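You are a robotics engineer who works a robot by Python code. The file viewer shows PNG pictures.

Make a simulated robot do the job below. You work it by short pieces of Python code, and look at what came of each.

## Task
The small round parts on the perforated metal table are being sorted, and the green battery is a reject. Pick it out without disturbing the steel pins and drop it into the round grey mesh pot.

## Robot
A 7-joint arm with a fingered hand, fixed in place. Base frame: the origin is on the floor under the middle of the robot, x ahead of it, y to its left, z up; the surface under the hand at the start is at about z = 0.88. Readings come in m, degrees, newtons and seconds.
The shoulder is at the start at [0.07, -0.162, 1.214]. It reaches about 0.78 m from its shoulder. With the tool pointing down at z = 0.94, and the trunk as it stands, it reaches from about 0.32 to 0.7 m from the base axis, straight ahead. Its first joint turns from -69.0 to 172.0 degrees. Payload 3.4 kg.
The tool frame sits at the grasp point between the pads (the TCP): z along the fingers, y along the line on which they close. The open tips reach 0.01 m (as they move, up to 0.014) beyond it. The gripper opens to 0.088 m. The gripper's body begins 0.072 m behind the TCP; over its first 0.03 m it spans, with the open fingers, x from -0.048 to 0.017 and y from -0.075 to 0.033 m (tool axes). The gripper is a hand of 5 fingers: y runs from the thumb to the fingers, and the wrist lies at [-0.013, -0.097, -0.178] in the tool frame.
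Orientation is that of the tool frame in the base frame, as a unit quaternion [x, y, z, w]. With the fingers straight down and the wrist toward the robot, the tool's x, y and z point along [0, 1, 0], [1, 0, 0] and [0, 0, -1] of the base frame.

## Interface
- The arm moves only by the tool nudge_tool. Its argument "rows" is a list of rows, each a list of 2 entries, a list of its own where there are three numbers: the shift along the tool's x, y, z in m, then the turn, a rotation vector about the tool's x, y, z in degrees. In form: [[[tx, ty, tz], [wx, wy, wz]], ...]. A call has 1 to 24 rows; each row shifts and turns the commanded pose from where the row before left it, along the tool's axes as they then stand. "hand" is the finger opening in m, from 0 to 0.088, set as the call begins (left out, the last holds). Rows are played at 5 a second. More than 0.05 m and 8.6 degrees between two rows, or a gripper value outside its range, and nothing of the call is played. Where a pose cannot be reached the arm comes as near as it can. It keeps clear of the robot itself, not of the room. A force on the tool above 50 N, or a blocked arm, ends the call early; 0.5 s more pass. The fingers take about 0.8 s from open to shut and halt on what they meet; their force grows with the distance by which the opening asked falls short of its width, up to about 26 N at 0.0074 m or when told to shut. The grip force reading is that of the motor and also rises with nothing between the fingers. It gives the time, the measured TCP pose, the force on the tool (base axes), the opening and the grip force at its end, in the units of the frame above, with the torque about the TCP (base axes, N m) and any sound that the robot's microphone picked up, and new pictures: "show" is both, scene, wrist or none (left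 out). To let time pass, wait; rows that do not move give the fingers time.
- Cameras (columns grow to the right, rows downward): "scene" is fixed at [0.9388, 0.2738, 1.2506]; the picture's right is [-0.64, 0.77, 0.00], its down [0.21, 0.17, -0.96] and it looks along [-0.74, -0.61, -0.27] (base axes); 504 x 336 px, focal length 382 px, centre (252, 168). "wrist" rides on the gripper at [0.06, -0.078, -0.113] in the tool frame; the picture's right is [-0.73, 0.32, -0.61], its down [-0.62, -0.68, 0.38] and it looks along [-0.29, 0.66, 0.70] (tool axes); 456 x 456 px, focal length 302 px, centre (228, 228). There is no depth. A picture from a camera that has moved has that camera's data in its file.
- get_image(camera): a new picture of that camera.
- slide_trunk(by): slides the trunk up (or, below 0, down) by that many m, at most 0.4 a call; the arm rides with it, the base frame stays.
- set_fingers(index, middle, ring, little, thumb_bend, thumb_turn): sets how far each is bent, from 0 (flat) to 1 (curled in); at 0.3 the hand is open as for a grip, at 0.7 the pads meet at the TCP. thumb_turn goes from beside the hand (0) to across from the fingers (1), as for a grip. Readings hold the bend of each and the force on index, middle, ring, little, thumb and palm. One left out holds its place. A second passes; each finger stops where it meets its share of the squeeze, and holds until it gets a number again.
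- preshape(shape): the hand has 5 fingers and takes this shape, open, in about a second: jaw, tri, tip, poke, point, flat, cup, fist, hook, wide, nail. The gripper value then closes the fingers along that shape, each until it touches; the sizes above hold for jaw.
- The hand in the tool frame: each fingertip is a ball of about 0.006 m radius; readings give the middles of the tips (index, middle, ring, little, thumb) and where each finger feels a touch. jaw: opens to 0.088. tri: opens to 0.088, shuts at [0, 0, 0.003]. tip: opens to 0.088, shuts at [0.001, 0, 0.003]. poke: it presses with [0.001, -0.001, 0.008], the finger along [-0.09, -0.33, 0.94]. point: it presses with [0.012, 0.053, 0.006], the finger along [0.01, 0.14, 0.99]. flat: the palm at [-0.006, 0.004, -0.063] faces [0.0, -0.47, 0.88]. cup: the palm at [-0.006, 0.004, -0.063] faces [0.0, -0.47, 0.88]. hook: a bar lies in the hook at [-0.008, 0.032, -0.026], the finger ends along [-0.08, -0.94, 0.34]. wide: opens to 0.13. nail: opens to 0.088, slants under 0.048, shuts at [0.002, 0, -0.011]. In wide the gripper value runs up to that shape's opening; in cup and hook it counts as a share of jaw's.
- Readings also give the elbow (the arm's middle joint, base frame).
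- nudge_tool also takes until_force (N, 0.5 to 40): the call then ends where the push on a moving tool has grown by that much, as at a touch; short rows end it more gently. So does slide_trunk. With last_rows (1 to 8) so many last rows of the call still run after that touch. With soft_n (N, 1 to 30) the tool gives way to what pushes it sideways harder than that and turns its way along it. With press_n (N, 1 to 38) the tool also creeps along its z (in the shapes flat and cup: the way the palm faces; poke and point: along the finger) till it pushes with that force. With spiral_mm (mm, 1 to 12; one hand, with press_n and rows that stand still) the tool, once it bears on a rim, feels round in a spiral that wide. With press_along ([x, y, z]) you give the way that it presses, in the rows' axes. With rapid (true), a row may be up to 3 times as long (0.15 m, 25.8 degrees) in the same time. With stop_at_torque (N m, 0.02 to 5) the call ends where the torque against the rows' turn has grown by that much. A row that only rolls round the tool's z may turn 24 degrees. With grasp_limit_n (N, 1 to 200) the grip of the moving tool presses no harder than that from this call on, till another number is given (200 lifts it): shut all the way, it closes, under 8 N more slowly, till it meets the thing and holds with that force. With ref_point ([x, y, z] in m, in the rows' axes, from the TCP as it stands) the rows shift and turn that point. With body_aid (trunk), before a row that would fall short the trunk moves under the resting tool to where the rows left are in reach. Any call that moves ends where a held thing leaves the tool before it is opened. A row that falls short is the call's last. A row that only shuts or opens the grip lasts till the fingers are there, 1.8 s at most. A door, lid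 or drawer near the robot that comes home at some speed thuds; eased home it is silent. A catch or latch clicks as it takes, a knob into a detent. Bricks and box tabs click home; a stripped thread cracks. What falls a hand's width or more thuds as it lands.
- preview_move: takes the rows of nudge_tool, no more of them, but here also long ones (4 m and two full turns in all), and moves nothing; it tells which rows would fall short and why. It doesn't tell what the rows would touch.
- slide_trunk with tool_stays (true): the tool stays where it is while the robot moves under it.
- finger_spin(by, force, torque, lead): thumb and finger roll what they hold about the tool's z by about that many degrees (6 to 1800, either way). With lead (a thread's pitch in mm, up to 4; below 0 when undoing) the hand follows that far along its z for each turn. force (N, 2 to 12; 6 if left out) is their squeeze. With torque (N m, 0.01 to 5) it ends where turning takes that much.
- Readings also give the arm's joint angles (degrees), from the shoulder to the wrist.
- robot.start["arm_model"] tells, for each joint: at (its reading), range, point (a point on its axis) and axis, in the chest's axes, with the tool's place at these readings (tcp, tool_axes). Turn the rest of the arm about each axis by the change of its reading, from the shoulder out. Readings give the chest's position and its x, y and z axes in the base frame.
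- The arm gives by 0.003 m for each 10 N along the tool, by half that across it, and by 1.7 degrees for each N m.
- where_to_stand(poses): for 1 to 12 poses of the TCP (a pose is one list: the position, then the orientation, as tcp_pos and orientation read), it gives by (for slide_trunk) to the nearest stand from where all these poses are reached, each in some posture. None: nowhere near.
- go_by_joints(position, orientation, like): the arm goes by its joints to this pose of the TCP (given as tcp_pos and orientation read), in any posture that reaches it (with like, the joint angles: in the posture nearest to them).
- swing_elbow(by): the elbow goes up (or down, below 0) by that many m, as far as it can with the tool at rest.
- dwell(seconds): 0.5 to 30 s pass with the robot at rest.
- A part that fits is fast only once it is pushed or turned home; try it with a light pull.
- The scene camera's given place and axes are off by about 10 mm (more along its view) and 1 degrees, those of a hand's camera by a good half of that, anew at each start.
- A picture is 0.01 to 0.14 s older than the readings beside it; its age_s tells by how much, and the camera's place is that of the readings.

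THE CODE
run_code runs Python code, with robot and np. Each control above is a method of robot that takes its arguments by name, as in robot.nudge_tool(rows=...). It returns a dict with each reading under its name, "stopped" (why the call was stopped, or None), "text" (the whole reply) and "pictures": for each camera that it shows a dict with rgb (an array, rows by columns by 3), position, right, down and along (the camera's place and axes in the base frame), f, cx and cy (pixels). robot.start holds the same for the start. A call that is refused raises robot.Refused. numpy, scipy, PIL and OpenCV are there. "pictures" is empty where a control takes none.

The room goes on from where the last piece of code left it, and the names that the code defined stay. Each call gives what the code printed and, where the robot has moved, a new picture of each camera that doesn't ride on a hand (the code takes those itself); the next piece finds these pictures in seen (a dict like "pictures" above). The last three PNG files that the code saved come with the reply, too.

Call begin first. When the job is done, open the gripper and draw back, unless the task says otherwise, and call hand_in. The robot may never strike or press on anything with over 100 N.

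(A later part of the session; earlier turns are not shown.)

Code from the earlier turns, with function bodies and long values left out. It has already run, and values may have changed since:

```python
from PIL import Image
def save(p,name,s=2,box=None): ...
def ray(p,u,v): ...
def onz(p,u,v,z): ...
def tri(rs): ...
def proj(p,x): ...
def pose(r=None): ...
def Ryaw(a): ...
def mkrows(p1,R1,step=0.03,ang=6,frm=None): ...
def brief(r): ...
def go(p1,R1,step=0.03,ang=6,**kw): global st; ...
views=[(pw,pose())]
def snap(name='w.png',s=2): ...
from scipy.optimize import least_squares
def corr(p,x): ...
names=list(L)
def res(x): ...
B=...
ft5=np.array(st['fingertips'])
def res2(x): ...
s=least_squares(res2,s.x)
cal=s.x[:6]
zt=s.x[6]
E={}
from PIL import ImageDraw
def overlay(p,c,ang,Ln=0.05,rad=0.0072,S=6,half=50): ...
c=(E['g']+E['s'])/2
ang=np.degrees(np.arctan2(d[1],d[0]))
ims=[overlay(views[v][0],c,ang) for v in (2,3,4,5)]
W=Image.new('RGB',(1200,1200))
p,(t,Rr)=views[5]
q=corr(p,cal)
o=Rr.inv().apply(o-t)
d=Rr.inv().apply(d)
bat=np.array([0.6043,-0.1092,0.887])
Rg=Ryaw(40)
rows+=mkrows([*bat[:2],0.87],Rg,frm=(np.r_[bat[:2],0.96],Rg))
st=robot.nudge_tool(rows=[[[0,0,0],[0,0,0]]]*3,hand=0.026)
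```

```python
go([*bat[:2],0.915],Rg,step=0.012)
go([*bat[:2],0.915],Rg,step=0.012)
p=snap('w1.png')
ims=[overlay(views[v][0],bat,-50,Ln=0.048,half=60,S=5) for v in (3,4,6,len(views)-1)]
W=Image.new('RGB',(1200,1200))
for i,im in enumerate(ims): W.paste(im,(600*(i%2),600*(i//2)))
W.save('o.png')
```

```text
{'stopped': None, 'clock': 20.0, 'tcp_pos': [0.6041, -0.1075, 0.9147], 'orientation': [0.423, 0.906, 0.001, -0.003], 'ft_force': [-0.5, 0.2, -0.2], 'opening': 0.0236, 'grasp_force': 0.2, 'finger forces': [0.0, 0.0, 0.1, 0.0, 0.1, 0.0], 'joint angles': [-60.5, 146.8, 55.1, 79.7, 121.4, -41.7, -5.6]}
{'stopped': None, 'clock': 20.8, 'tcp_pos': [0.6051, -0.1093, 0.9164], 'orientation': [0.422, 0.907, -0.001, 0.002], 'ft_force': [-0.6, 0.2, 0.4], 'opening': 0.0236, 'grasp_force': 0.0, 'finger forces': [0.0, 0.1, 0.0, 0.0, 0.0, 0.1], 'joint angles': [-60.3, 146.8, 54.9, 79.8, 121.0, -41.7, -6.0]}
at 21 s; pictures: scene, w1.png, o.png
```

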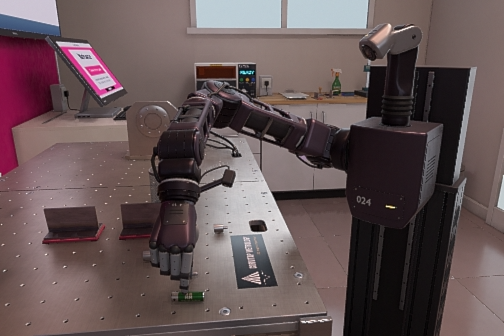

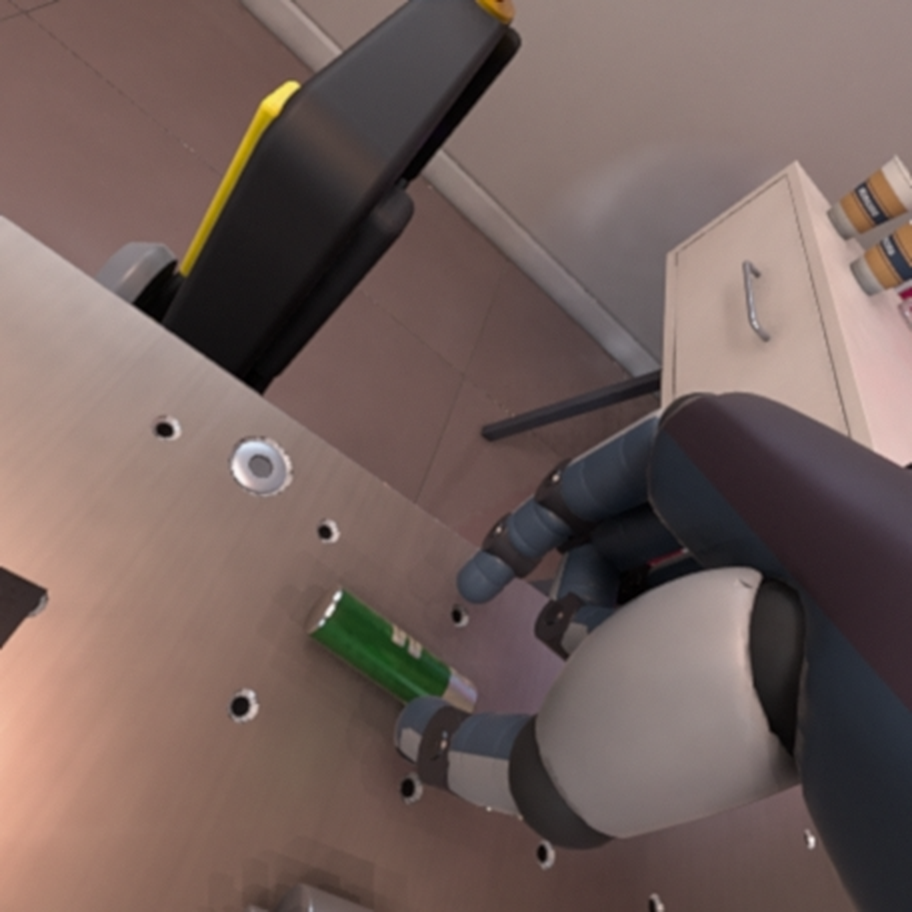

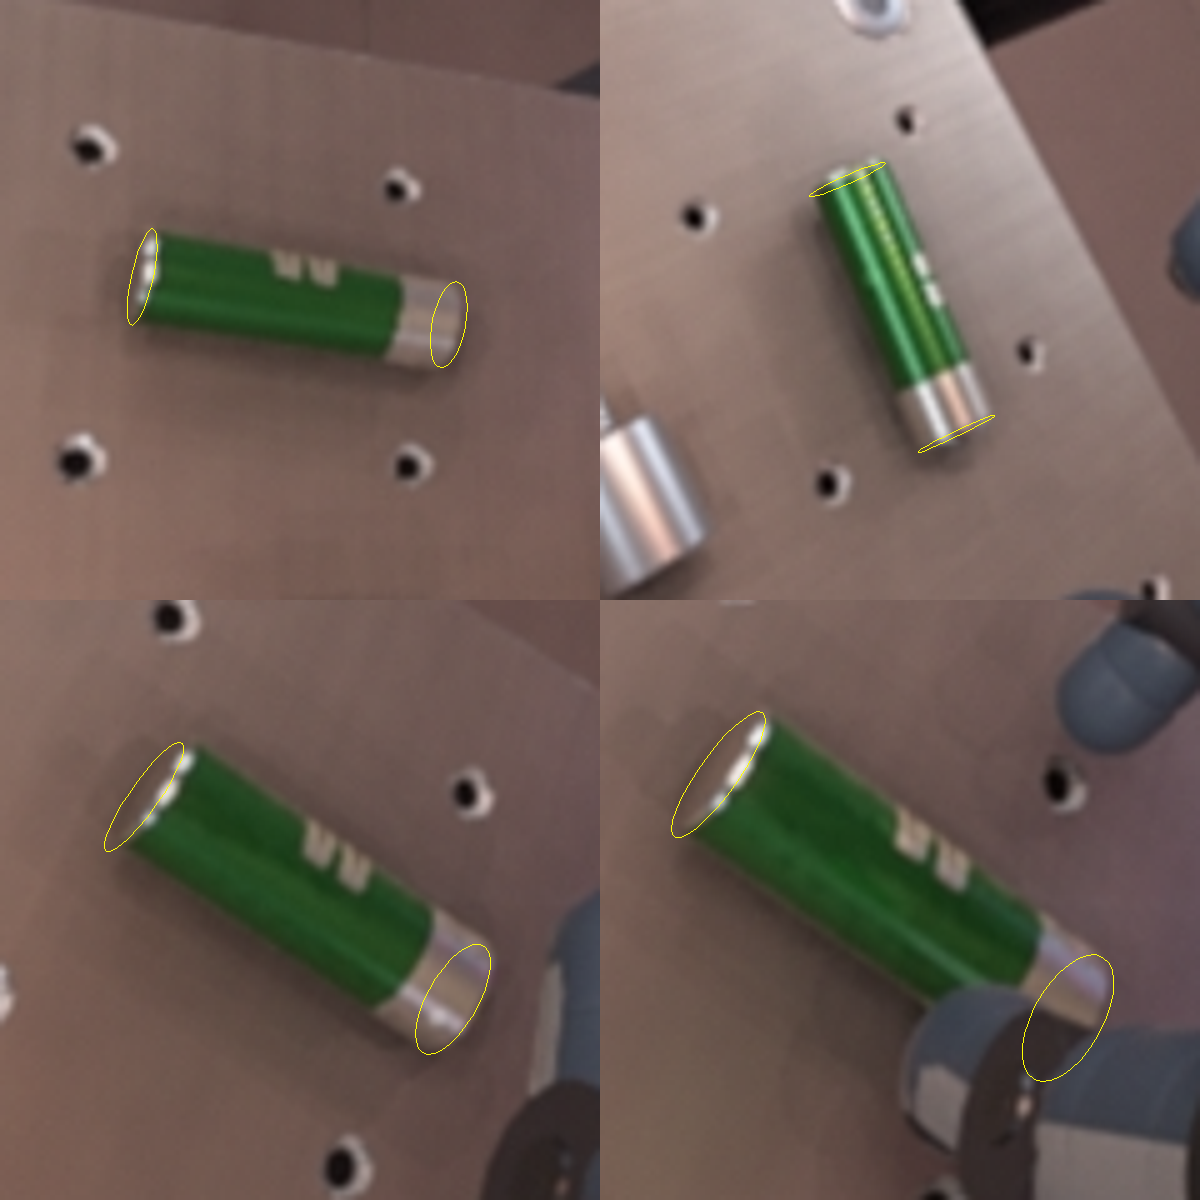

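```python
go([*bat[:2],0.897],Rg,step=0.005,until_force=2.0)
if not st['stopped']:
    go([*bat[:2],0.886],Rg,step=0.0012,until_force=2.0)
print(st['text'])
p=snap('w1.png')
ps2=robot.get_image(camera='scene')['pictures']['scene']; save(ps2,'s.png',8,(130,215,250,320))
```

```text
{'stopped': None, 'clock': 22.1, 'tcp_pos': [0.6046, -0.1103, 0.897], 'orientation': [0.422, 0.907, -0.001, 0.002], 'ft_force': [0.6, -0.2, -0.2], 'opening': 0.0236, 'grasp_force': 0.1, 'finger forces': [0.1, 0.0, 0.0, 0.1, 0.0, 0.1], 'joint angles': [-61.8, 146.6, 53.9, 81.0, 119.7, -38.9, -5.2]}
{'stopped': "stopped in row 8: the force on the tool changed by as much as was asked; the commanded pose now lies on the row's line, as far along as the tool got", 'clock': 24.2, 'tcp_pos': [0.6021, -0.1107, 0.8898], 'orientation': [0.421, 0.907, 0.001, -0.003], 'ft_force': [0.1, 0.5, 0.7], 'opening': 0.0268, 'grasp_force': 0.0, 'finger forces': [0.0, 0.0, 0.0, 0.0, 0.0, 0.0], 'joint angles': [-62.5, 146.3, 53.9, 81.3, 119.8, -38.5, -5.3]}
clock: 24.2
tcp_pos: [0.6021, -0.1107, 0.8898]
orientation: [0.421, 0.907, 0.001, -0.003]
ft_force: [0.1, 0.5, 0.7]
wrist_torque: [0.01, -0.02, 0.02]
opening: 0.0268
grasp_force: 0.0
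shape: tip
bend: [0.57, 0.93, 0.95, 0.96, 0.57, 1.0]
finger forces: [0.0, 0.0, 0.0, 0.0, 0.0, 0.0]
fingertips: [[-0.0005, 0.0193, 0.0032], [-0.007, -0.0029, -0.0408], [-0.021, -0.0066, -0.0458], [-0.0304, -0.0068, -0.0521], [-0.0007, -0.0193, 0.002]]
joint angles: [-62.5, 146.3, 53.9, 81.3, 119.8, -38.5, -5.3]
elbow: [0.3152, -0.317, 1.1215]
joints allow a turn about the tool's z of: [40.0, -10.0]
trunk travel left (down, up): [-0.499, 0.441]
chest position: [0.0007, -0.0017, 1.0126]
chest axes: [[1.0, 0.0, -0.0011], [0.0, 1.0, 0.0016], [0.0011, -0.0016, 1.0]]
stopped in row 8: the force on the tool changed by as much as was asked; the commanded pose now lies on the row's line, as far along as the tool got
at 24 s; pictures: scene, w1.png, s.png
```

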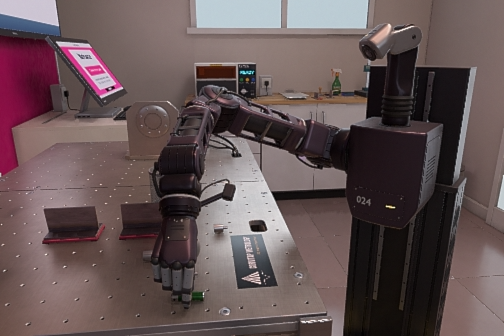

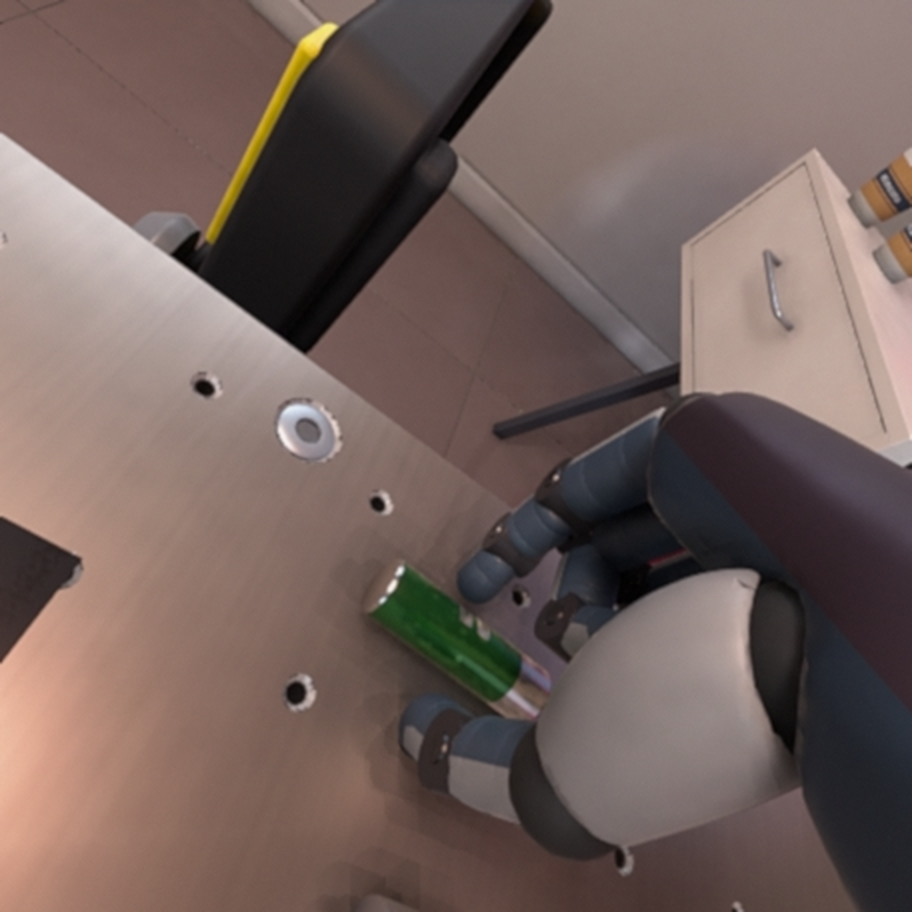

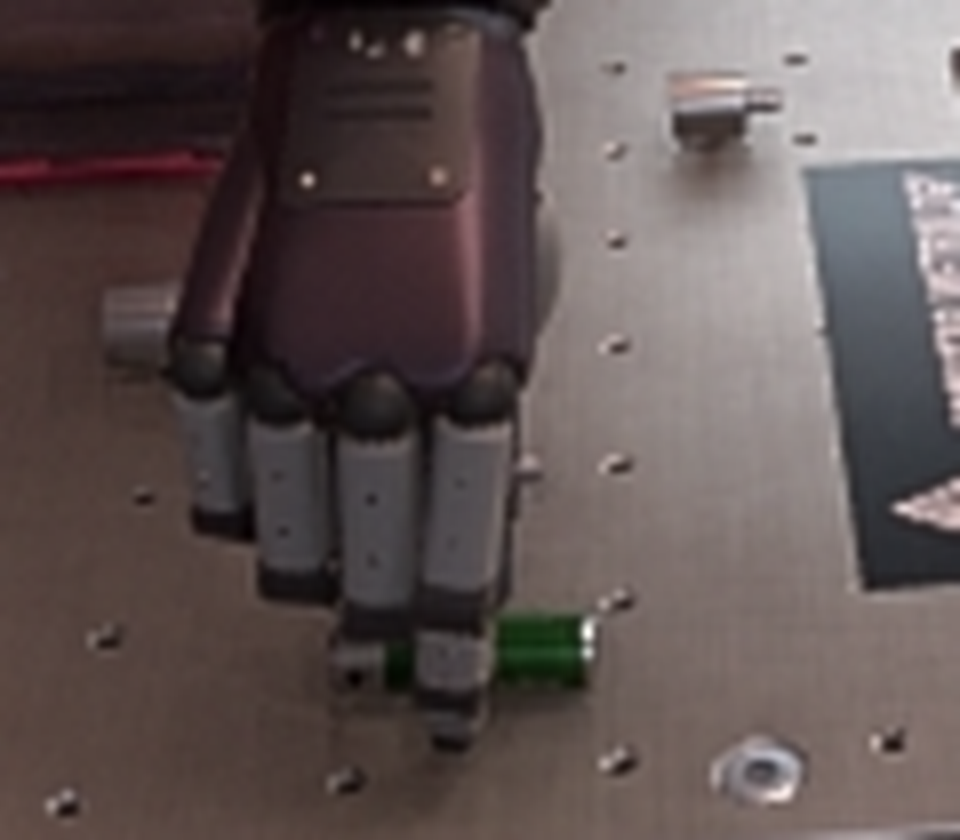

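```python
st=robot.nudge_tool(rows=[[[0,0.0015,-0.0003],[0,0,0]],[[0,0,0],[0,0,0]]]); brief(st)
st=robot.nudge_tool(rows=[[[0,0,0],[0,0,0]]]*6,hand=0.0,grasp_limit_n=6); print(st['text'])
p=snap('w1.png')
```

```text
{'stopped': None, 'clock': 24.8, 'tcp_pos': [0.6036, -0.1081, 0.8915], 'orientation': [0.421, 0.907, 0.001, -0.003], 'ft_force': [0.6, 0.7, 0.3], 'opening': 0.024, 'grasp_force': 0.0, 'finger forces': [0.0, 0.1, 0.1, 0.0, 0.0, 0.1], 'joint angles': [-62.7, 146.7, 54.2, 80.6, 120.0, -38.7, -5.5]}
clock: 26.7
tcp_pos: [0.6035, -0.1082, 0.8915]
orientation: [0.421, 0.907, 0.001, -0.003]
ft_force: [0.2, 0.7, -0.4]
mean force: [0.14, 0.04, 0.09]
wrist_torque: [-0.02, -0.01, 0.01]
opening: 0.0076
grasp_force: 5.8
shape: tip
bend: [0.64, 1.0, 1.0, 1.0, 0.67, 1.0]
finger forces: [6.1, 0.0, 0.1, 0.1, 6.2, 0.1]
fingertips: [[0.001, 0.011, 0.0041], [-0.0068, -0.0022, -0.0474], [-0.021, -0.0044, -0.0539], [-0.031, -0.0061, -0.0583], [-0.0003, -0.0107, 0.003]]
touch: [[-0.0002, 0.0066, 0.0027], -, -, -, [-0.0002, -0.0068, 0.0028]]
joint angles: [-62.7, 146.6, 54.1, 80.7, 120.0, -38.7, -5.5]
elbow: [0.3156, -0.3133, 1.1215]
joints allow a turn about the tool's z of: [30.0, -10.0]
trunk travel left (down, up): [-0.499, 0.441]
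chest position: [0.0007, -0.0017, 1.0127]
chest axes: [[1.0, 0.0, -0.0011], [0.0, 1.0, 0.0016], [0.0011, -0.0016, 1.0]]
at 27 s; pictures: scene, w1.png
```

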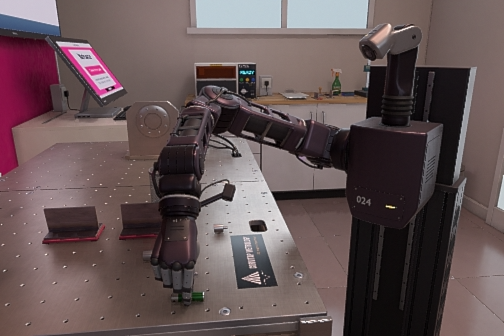

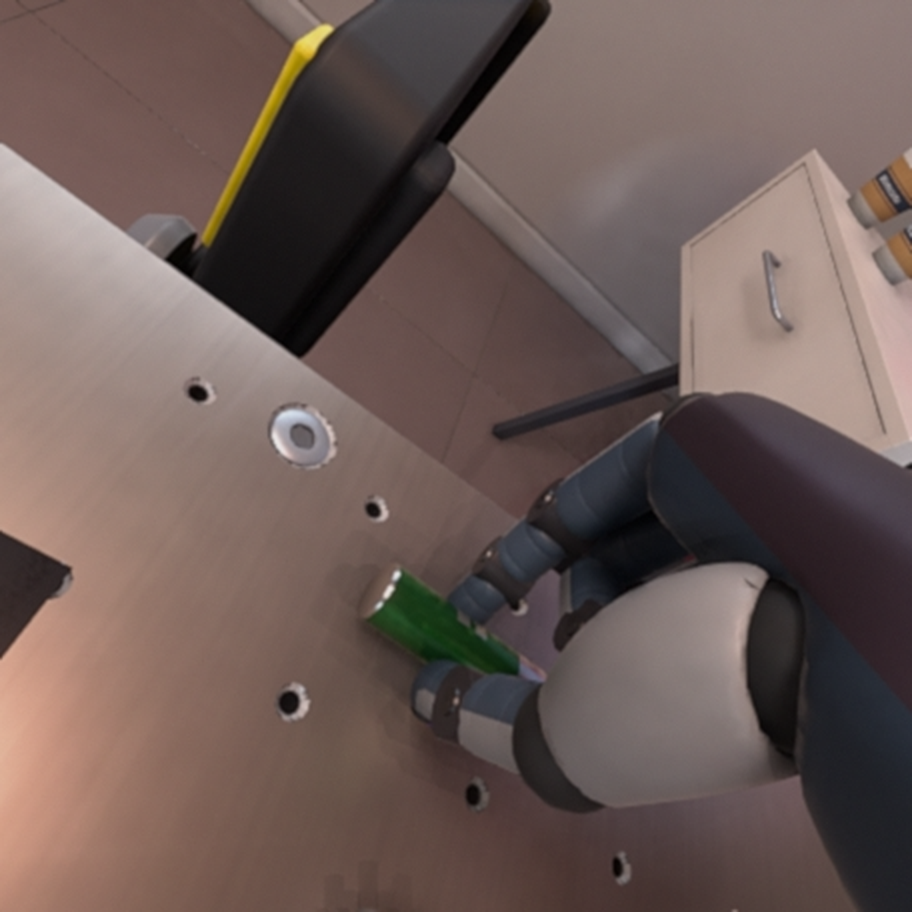

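```python
st=robot.nudge_tool(rows=[[[0,0,-0.003],[0,0,0]]]*4+[[[0,0,0],[0,0,0]]]*4); print(st['text'])
p=snap('w1.png')
ps2=robot.get_image(camera='scene')['pictures']['scene']; save(ps2,'s.png',8,(130,215,250,320))
```

```text
clock: 28.4
tcp_pos: [0.6036, -0.1082, 0.904]
orientation: [0.421, 0.907, 0.001, -0.003]
ft_force: [-0.2, 0.1, -0.7]
mean force: [0.01, -0.2, -0.18]
wrist_torque: [-0.02, -0.02, -0.03]
opening: 0.0076
grasp_force: 6.3
shape: tip
bend: [0.64, 1.0, 1.0, 1.0, 0.67, 1.0]
finger forces: [6.1, 0.0, 0.0, 0.0, 6.1, 0.1]
fingertips: [[0.001, 0.011, 0.0041], [-0.0068, -0.0025, -0.0485], [-0.0206, -0.0051, -0.0554], [-0.0313, -0.0049, -0.0582], [-0.0003, -0.0107, 0.003]]
touch: [[0.0002, 0.007, 0.0029], -, -, -, [0.0, -0.0072, 0.0035]]
joint angles: [-61.6, 146.6, 54.7, 80.4, 120.7, -40.2, -5.7]
elbow: [0.3168, -0.3115, 1.1277]
joints allow a turn about the tool's z of: [40.0, -10.0]
trunk travel left (down, up): [-0.499, 0.441]
chest position: [0.0007, -0.0017, 1.0127]
chest axes: [[1.0, 0.0, -0.0011], [0.0, 1.0, 0.0016], [0.0011, -0.0016, 1.0]]
at 28 s; pictures: scene, w1.png, s.png
```

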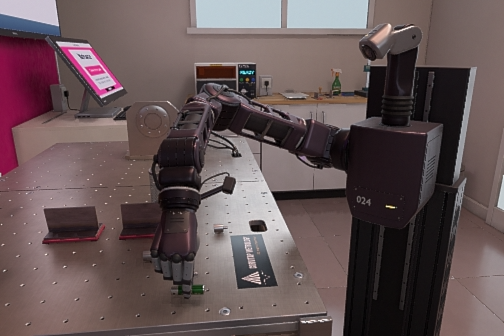

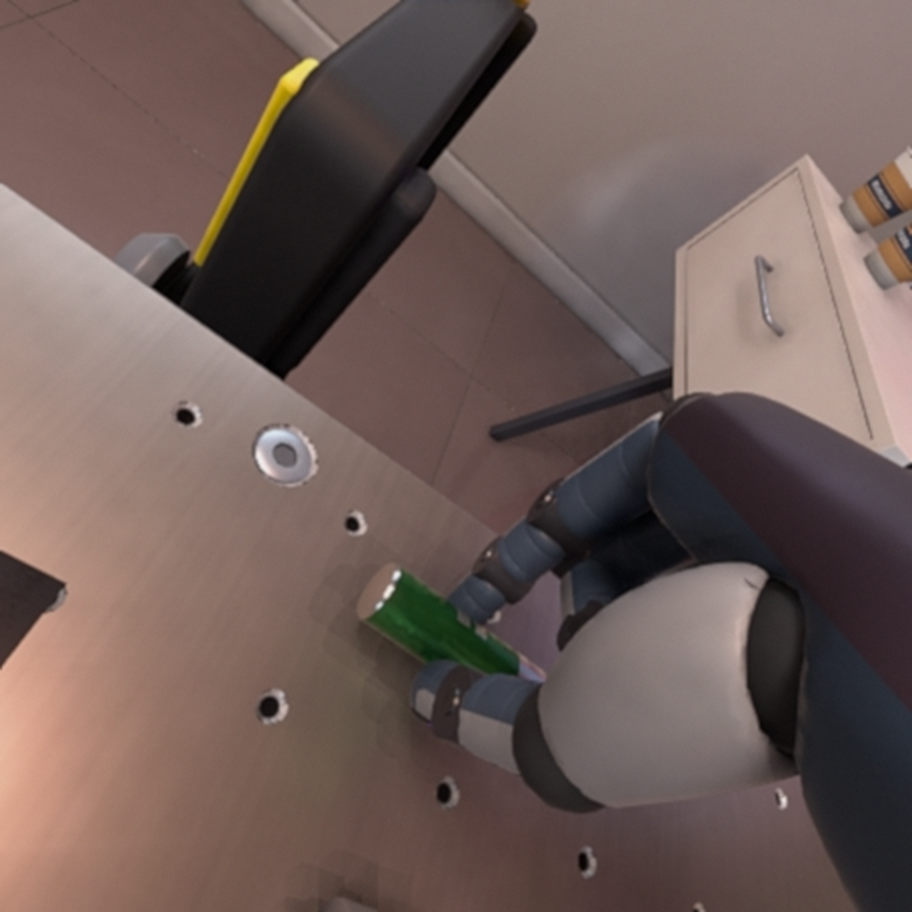

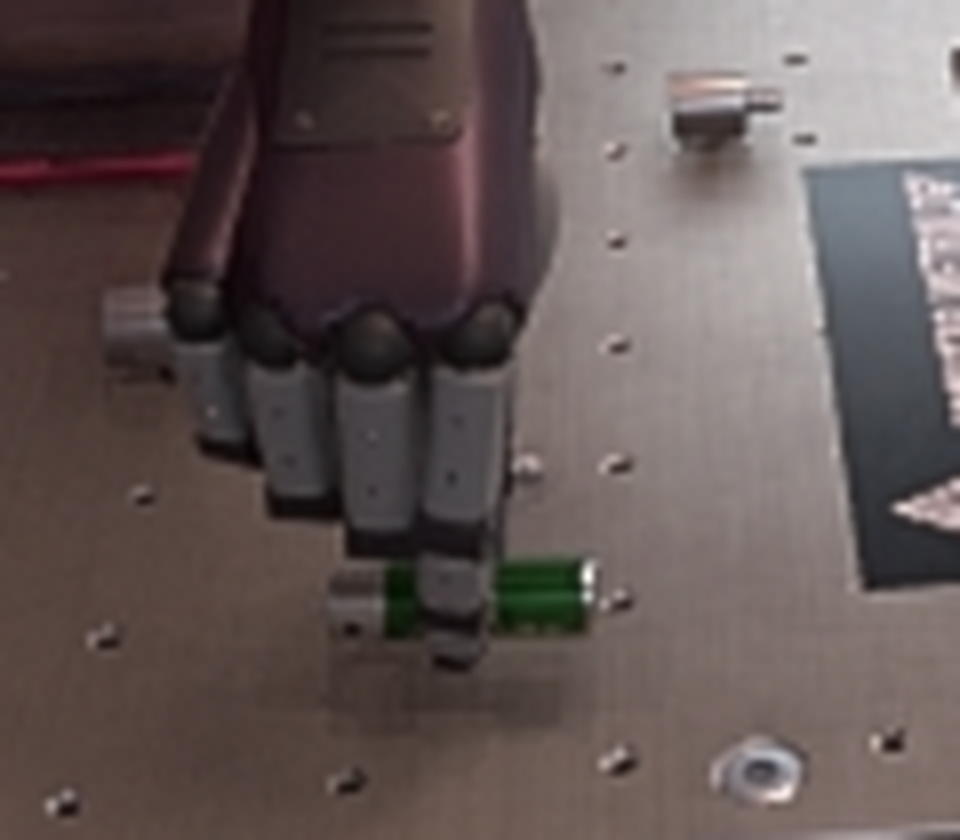

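```python
go([*bat[:2],0.95],Rg,step=0.008)
go([0.595,-0.12,1.05],Rg,step=0.012)
print(st.get('touch'))
q0=corr(views[0][0],cal)
pb=onz(q0,265/2,640/2,0.883); print('bottom',pb)
for z in (0.96,0.97,0.98,0.99): print(z,onz(q0,312/2,618/2,z))
save(views[0][0],'o.png',8,(95,265,200,360))
for yaw in (20,0,-20,-40):
    print(yaw,robot.preview_move(rows=mkrows([pb[0],pb[1],1.05],Ryaw(yaw)))['text'])
```

```text
{'stopped': None, 'clock': 30.0, 'tcp_pos': [0.6048, -0.1094, 0.9479], 'orientation': [0.421, 0.907, 0.001, 0.001], 'ft_force': [0.1, 0.4, 1.3], 'opening': 0.0076, 'grasp_force': 6.3, 'finger forces': [6.1, 0.0, 0.1, 0.0, 6.0, 0.0], 'joint angles': [-58.1, 147.2, 57.0, 77.3, 123.3, -46.3, -7.2]}
{'stopped': 'stopped in row 7: the held thing left the tool; the commanded pose is now the measured one', 'clock': 31.6, 'tcp_pos': [0.6, -0.1148, 1.0011], 'orientation': [0.425, 0.905, 0.0, -0.002], 'ft_force': [-0.4, 0.4, 0.3], 'opening': 0.0, 'grasp_force': 5.8, 'finger forces': [0.1, 0.0, 0.0, 0.0, 0.0, 0.0], 'joint angles': [-56.6, 146.6, 64.5, 73.4, 121.5, -56.0, -6.3]}
None
bottom [ 0.3786 -0.4236  0.883 ]
0.96 [ 0.3825 -0.4268  0.96  ]
0.97 [ 0.3781 -0.4239  0.97  ]
0.98 [ 0.3737 -0.421   0.98  ]
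0.99 [ 0.3694 -0.418   0.99  ]
20 every row is in reach
fingertips at the last pose, as now bent (base frame): [[0.381, -0.42, 1.046], [0.377, -0.43, 1.09], [0.379, -0.445, 1.097], [0.381, -0.453, 1.102], [0.374, -0.424, 1.047]]
0 every row is in reach
fingertips at the last pose, as now bent (base frame): [[0.382, -0.421, 1.046], [0.375, -0.429, 1.09], [0.372, -0.443, 1.097], [0.371, -0.452, 1.102], [0.374, -0.423, 1.047]]
-20 every row is in reach
fingertips at the last pose, as now bent (base frame): [[0.382, -0.422, 1.046], [0.372, -0.428, 1.09], [0.365, -0.44, 1.097], [0.361, -0.448, 1.102], [0.374, -0.421, 1.047]]
-40 every row is in reach
fingertips at the last pose, as now bent (base frame): [[0.382, -0.424, 1.046], [0.371, -0.426, 1.09], [0.359, -0.435, 1.097], [0.353, -0.441, 1.102], [0.375, -0.42, 1.047]]
at 32 s; pictures: scene, o.png
```

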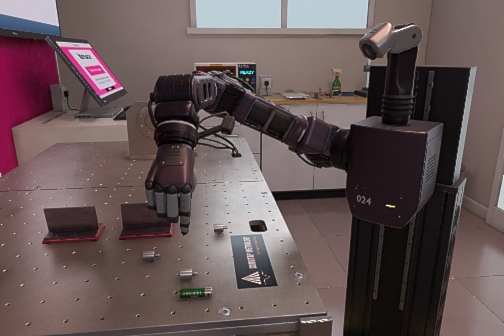

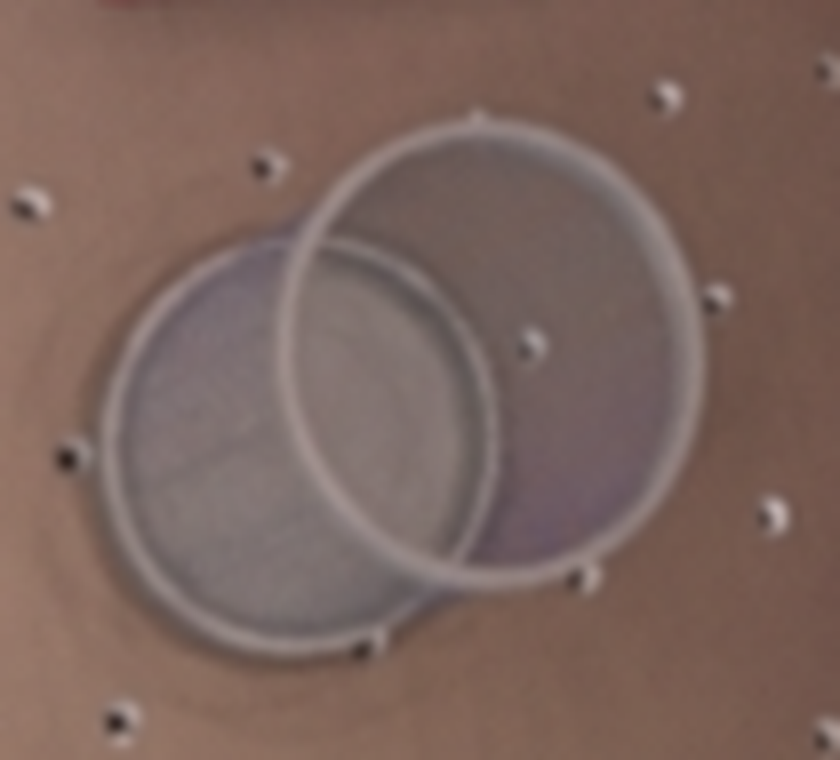

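```python
print(st['text'])
st=robot.dwell(seconds=2); print(st['text'])
p=snap('w1.png')
ps2=robot.get_image(camera='scene')['pictures']['scene']; save(ps2,'s.png',8,(130,215,250,320))
```

```text
clock: 31.6
tcp_pos: [0.6, -0.1148, 1.0011]
orientation: [0.425, 0.905, 0.0, -0.002]
ft_force: [-0.4, 0.4, 0.3]
wrist_torque: [-0.01, -0.02, 0.03]
opening: 0.0
grasp_force: 5.8
shape: tip
bend: [0.67, 0.93, 0.95, 0.96, 0.7, 1.0]
finger forces: [0.1, 0.0, 0.0, 0.0, 0.0, 0.0]
fingertips: [[0.0009, 0.0048, 0.0046], [-0.007, -0.0032, -0.04], [-0.0205, -0.006, -0.0468], [-0.0298, -0.0069, -0.0526], [-0.0001, -0.0055, 0.0036]]
joint angles: [-56.6, 146.6, 64.5, 73.4, 121.5, -56.0, -6.3]
elbow: [0.3064, -0.3089, 1.1532]
joints allow a turn about the tool's z of: [40.0, -10.0]
trunk travel left (down, up): [-0.5, 0.44]
chest position: [0.0007, -0.0021, 1.0148]
chest axes: [[1.0, 0.0, -0.0011], [0.0, 1.0, 0.0016], [0.0011, -0.0016, 1.0]]
heard: thud
stopped in row 7: the held thing left the tool; the commanded pose is now the measured one
clock: 33.7
tcp_pos: [0.5999, -0.1147, 1.0012]
orientation: [0.425, 0.905, 0.001, -0.001]
ft_force: [-0.3, 0.0, 1.3]
mean force: [-0.04, -0.28, 0.1]
wrist_torque: [-0.02, -0.03, -0.02]
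opening: 0.0
grasp_force: 6.0
shape: tip
bend: [0.69, 1.0, 1.0, 1.0, 0.7, 1.0]
finger forces: [0.0, 0.1, 0.0, 0.0, 0.0, 0.0]
fingertips: [[0.0021, 0.0043, 0.0039], [-0.0071, -0.0023, -0.0492], [-0.0214, -0.0039, -0.0547], [-0.0302, -0.0044, -0.0587], [-0.0019, -0.0028, 0.0038]]
joint angles: [-56.6, 146.6, 64.5, 73.5, 121.5, -56.0, -6.3]
elbow: [0.3039, -0.3114, 1.1556]
trunk travel left (down, up): [-0.5, 0.44]
chest position: [0.0005, -0.002, 1.0148]
chest axes: [[1.0, 0.0, -0.001], [0.0, 1.0, 0.0016], [0.001, -0.0016, 1.0]]
at 34 s; pictures: scene, w1.png, s.png
```

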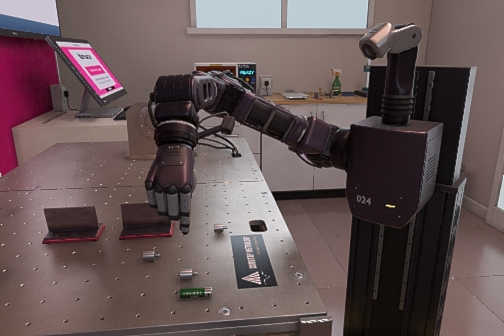

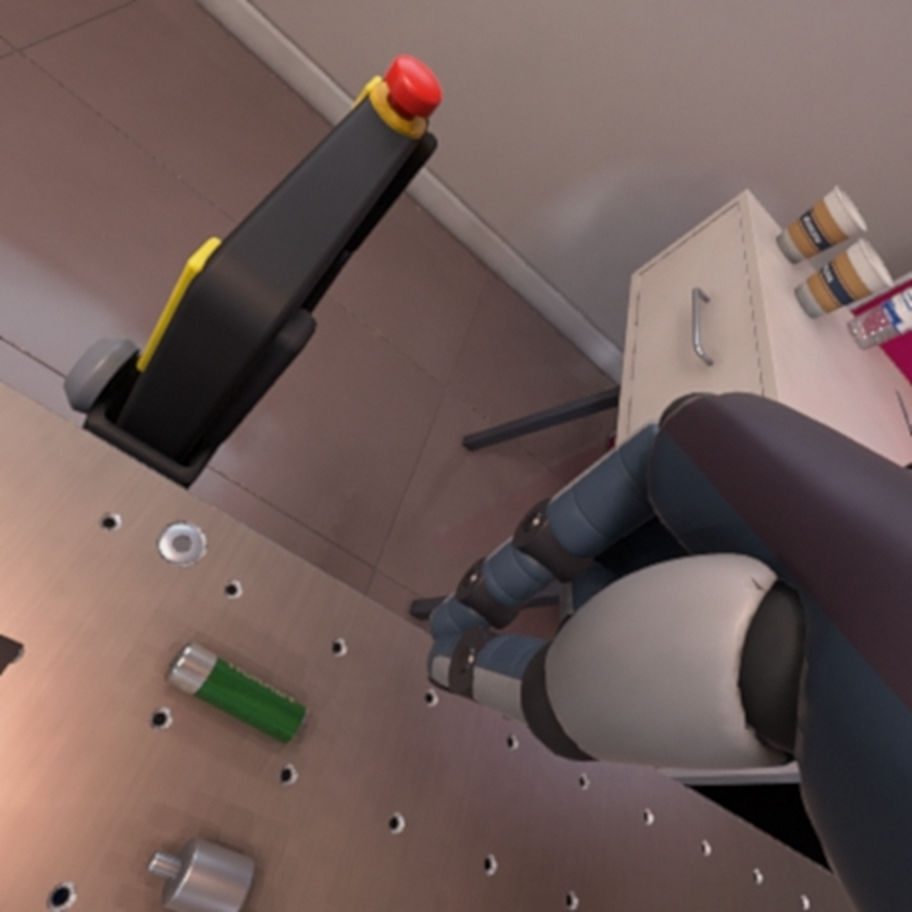

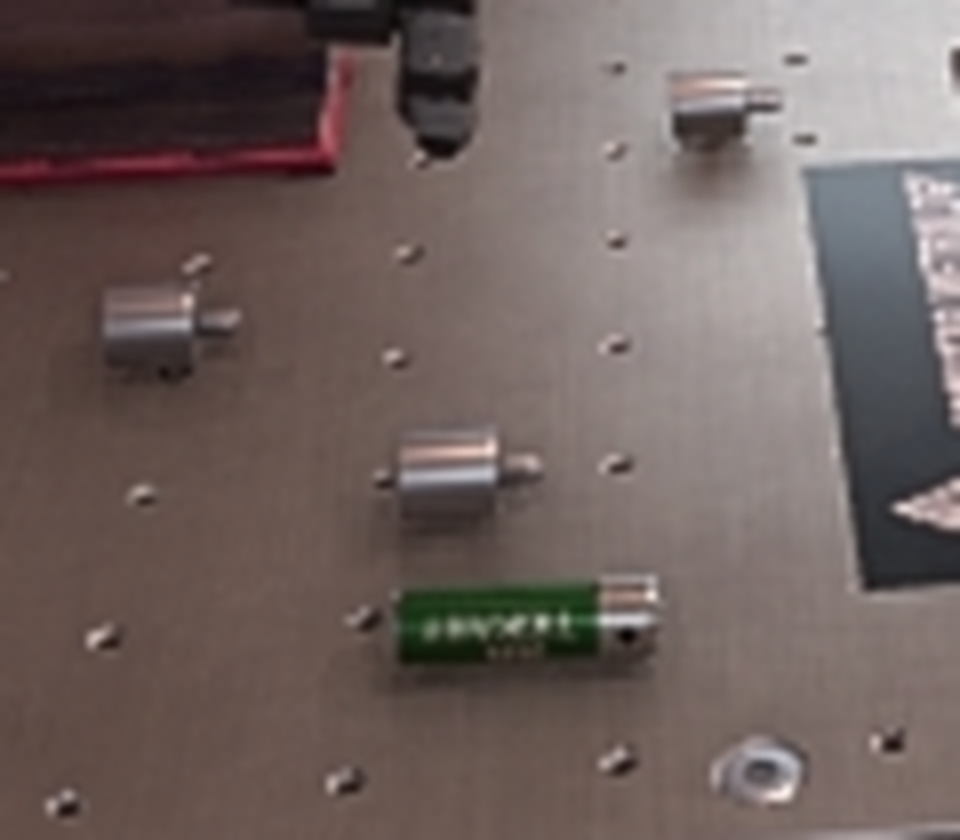

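```python
vA=len(views)-1
q=corr(views[vA][0],cal)
a=onz(q,183/2,664/2,0.8872); b=onz(q,294/2,724/2,0.8872)
bat=(a+b)/2; d=b-a; ang=np.degrees(np.arctan2(d[1],d[0])); print(a,b,bat,ang,np.linalg.norm(d))
st=robot.nudge_tool(rows=[[[0,0,0],[0,0,0]]]*3,hand=0.04,grasp_limit_n=200)
st=robot.preshape(shape='nail')
go([0.575,-0.135,0.96],Ryaw(ang+90),hand=0.024,step=0.015)
p=snap('w1.png')
ims=[overlay(views[v][0],bat,ang,Ln=0.048,half=60,S=5) for v in (vA,len(views)-1)]
W=Image.new('RGB',(1200,600))
for i,im in enumerate(ims): W.paste(im,(600*(i%2),600*(i//2)))
W.save('o.png')
print(st['fingertips'])
```

```text
[ 0.5766 -0.0895  0.8872] [ 0.6072 -0.1232  0.8872] [ 0.5919 -0.1063  0.8872] -47.71544952907282 0.045528337529814146
{'stopped': None, 'clock': 39.9, 'tcp_pos': [0.5761, -0.135, 0.9611], 'orientation': [0.405, 0.914, 0.0, 0.002], 'ft_force': [0.0, 0.8, 0.1], 'opening': 0.0272, 'grasp_force': 3.0, 'finger forces': [0.0, 0.1, 0.0, 0.0, 0.1, 0.0], 'joint angles': [-57.3, 139.2, 62.0, 84.9, 118.0, -50.4, -6.1]}
[[0.0004, 0.0182, -0.0102], [-0.0067, -0.0027, -0.0394], [-0.0207, -0.0058, -0.0461], [-0.0307, -0.007, -0.0524], [0.0016, -0.0218, -0.0109]]
at 40 s; pictures: scene, w1.png, o.png
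```

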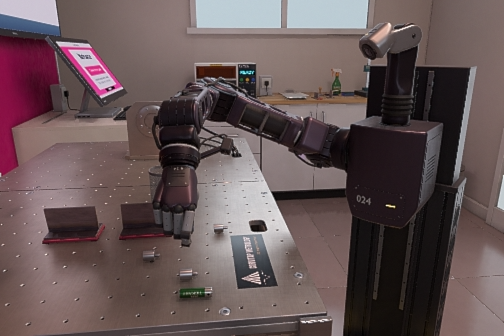

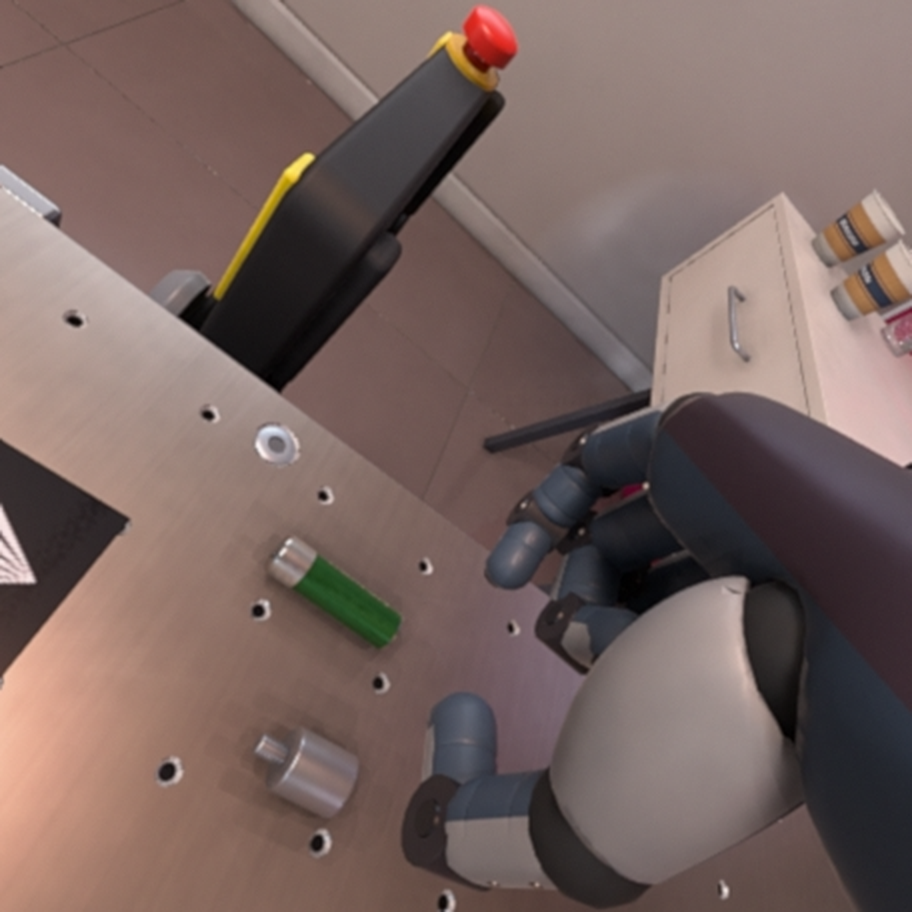

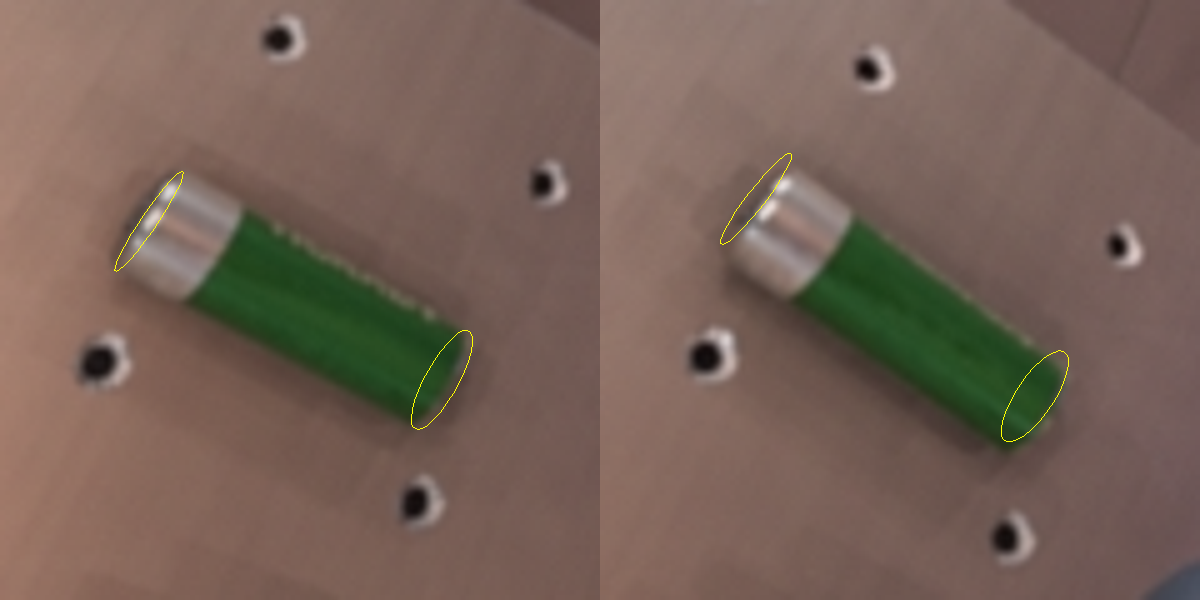

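```python
st=robot.dwell(seconds=1); brief(st); print(st['fingertips'])
p=snap('w1.png')
ims=[overlay(views[v][0],bat,ang,Ln=0.048,half=60,S=5) for v in (vA,len(views)-1)]
W=Image.new('RGB',(1200,600))
for i,im in enumerate(ims): W.paste(im,(600*(i%2),600*(i//2)))
W.save('o.png')
Rg=Ryaw(ang+90)
print('pin in tool',Rg.inv().apply(E['pin']-np.r_[bat[:2],0.875]))
H=dict(zip(names,s.x[7:].reshape(-1,2)))
for k in ['h1','h2','h3','h4']: print(k,proj(corr(p,cal),np.r_[H[k],zt])*2,proj(corr(views[vA][0],cal),np.r_[H[k],zt])*2)
```

```text
{'stopped': None, 'clock': 40.9, 'tcp_pos': [0.5761, -0.1348, 0.9612], 'orientation': [0.405, 0.914, 0.0, 0.001], 'ft_force': [0.3, -1.3, 0.3], 'opening': 0.0239, 'grasp_force': 0.1, 'finger forces': [0.0, 0.0, 0.1, 0.1, 0.0, 0.0], 'joint angles': [-57.3, 139.2, 62.0, 84.8, 118.0, -50.4, -6.2]}
[[0.0026, 0.0176, -0.0098], [-0.0067, -0.0027, -0.0394], [-0.0207, -0.0058, -0.0461], [-0.0307, -0.007, -0.0524], [0.0009, -0.0198, -0.0107]]
pin in tool [-0.0197 -0.0521 -0.0139]
h1 [322.5068 492.9609] [231.2395 593.1231]
h2 [423.282  564.2219] [337.3857 650.9868]
h3 [256.6737 609.0215] [158.9952 724.2083]
h4 [378.342  681.8626] [286.5291 779.4638]
at 41 s; pictures: scene, w1.png, o.png
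```

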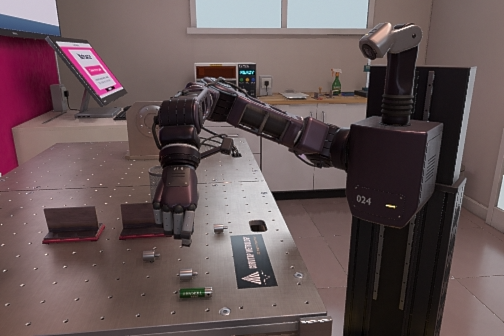

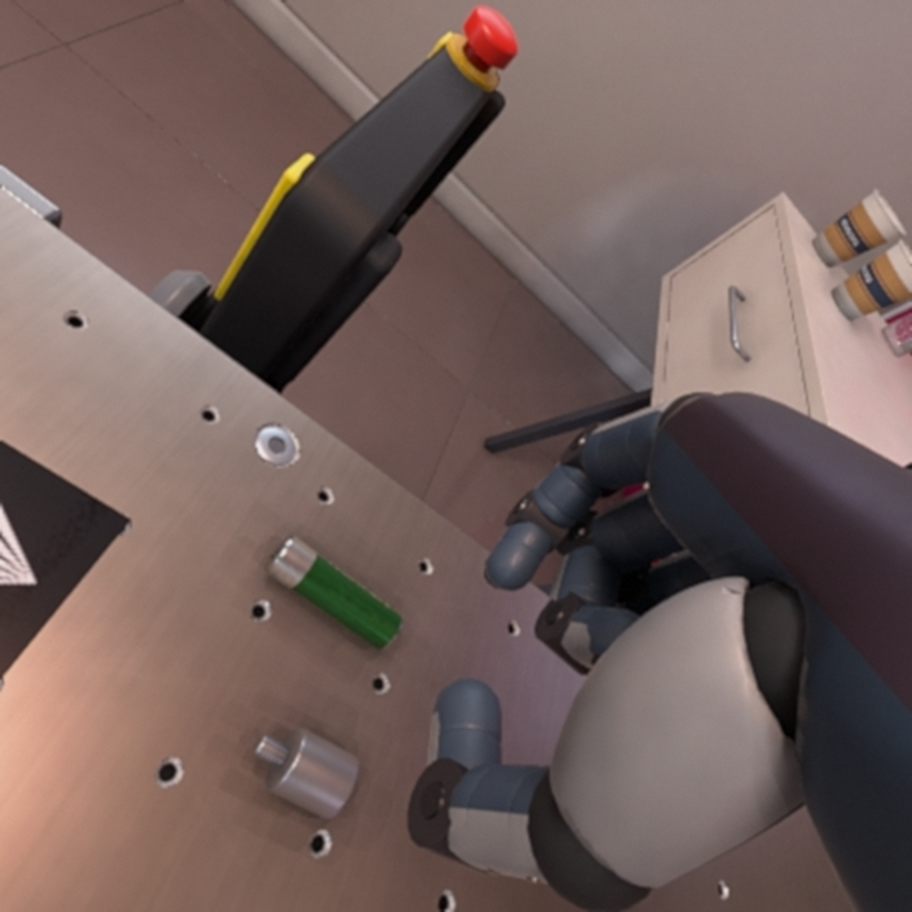

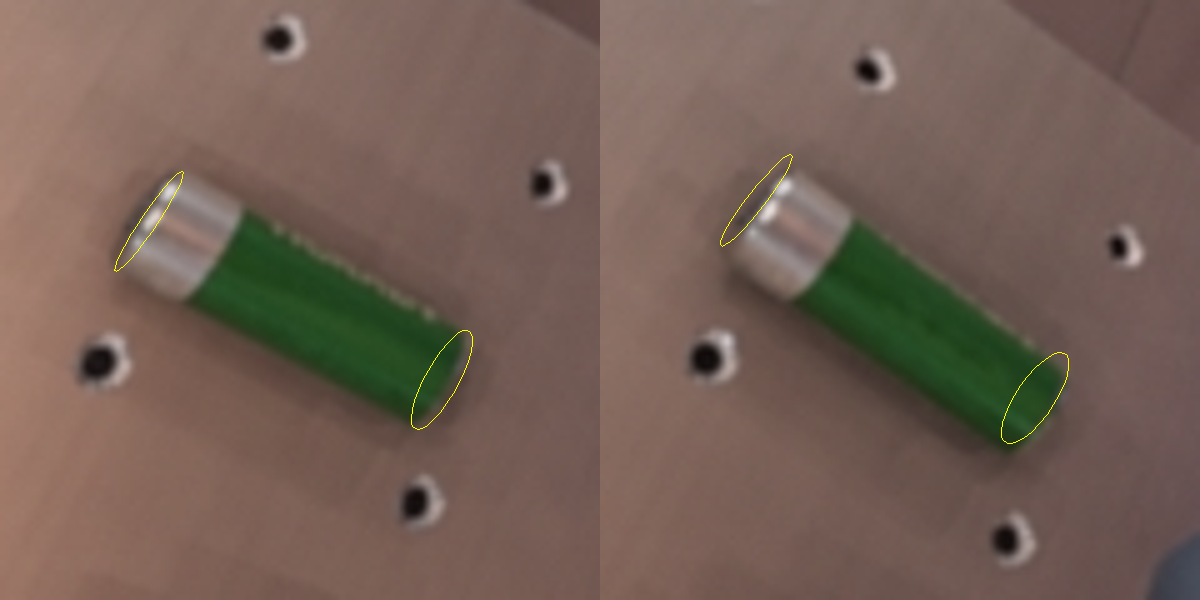

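```python
bat=np.array([0.5915,-0.1070,0.887])
st=robot.preshape(shape='tip')
st=robot.nudge_tool(rows=[[[0,0,0],[0,0,0]]]*4,hand=0.03)
go([*bat[:2],0.92],Rg,step=0.012)
go([*bat[:2],0.90],Rg,step=0.005,until_force=2.0)
print(st['fingertips'])
go([*bat[:2],0.8915],Rg,step=0.002,until_force=2.0)
print(Rg.inv().apply(bat-pose()[0]))
p=snap('w1.png')
```

```text
{'stopped': None, 'clock': 45.1, 'tcp_pos': [0.5916, -0.1084, 0.9172], 'orientation': [0.405, 0.914, 0.0, 0.001], 'ft_force': [-0.9, 0.6, -0.1], 'opening': 0.0273, 'grasp_force': 0.0, 'finger forces': [0.0, 0.0, 0.0, 0.0, 0.0, 0.0], 'joint angles': [-62.2, 143.5, 60.2, 83.8, 115.5, -44.0, -3.6]}
{'stopped': None, 'clock': 46.4, 'tcp_pos': [0.5898, -0.105, 0.9022], 'orientation': [0.402, 0.916, 0.002, 0.0], 'ft_force': [-0.6, -0.6, -0.2], 'opening': 0.0273, 'grasp_force': 0.0, 'finger forces': [0.0, 0.0, 0.0, 0.0, 0.0, 0.0], 'joint angles': [-63.5, 143.5, 59.5, 84.8, 114.5, -41.9, -3.3]}
[[-0.0006, 0.0204, 0.0044], [-0.0064, -0.0026, -0.0383], [-0.0207, -0.0058, -0.0461], [-0.03, -0.0074, -0.0515], [0.0005, -0.0218, 0.0029]]
{'stopped': None, 'clock': 47.9, 'tcp_pos': [0.5898, -0.1068, 0.8921], 'orientation': [0.405, 0.914, 0.001, 0.0], 'ft_force': [-1.0, 0.6, 0.2], 'opening': 0.0273, 'grasp_force': 0.1, 'finger forces': [0.1, 0.0, 0.1, 0.1, 0.0, 0.0], 'joint angles': [-64.3, 143.6, 58.9, 84.9, 113.8, -40.6, -2.6]}
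[-0.0013  0.0011  0.0051]
at 48 s; pictures: scene, w1.png
```

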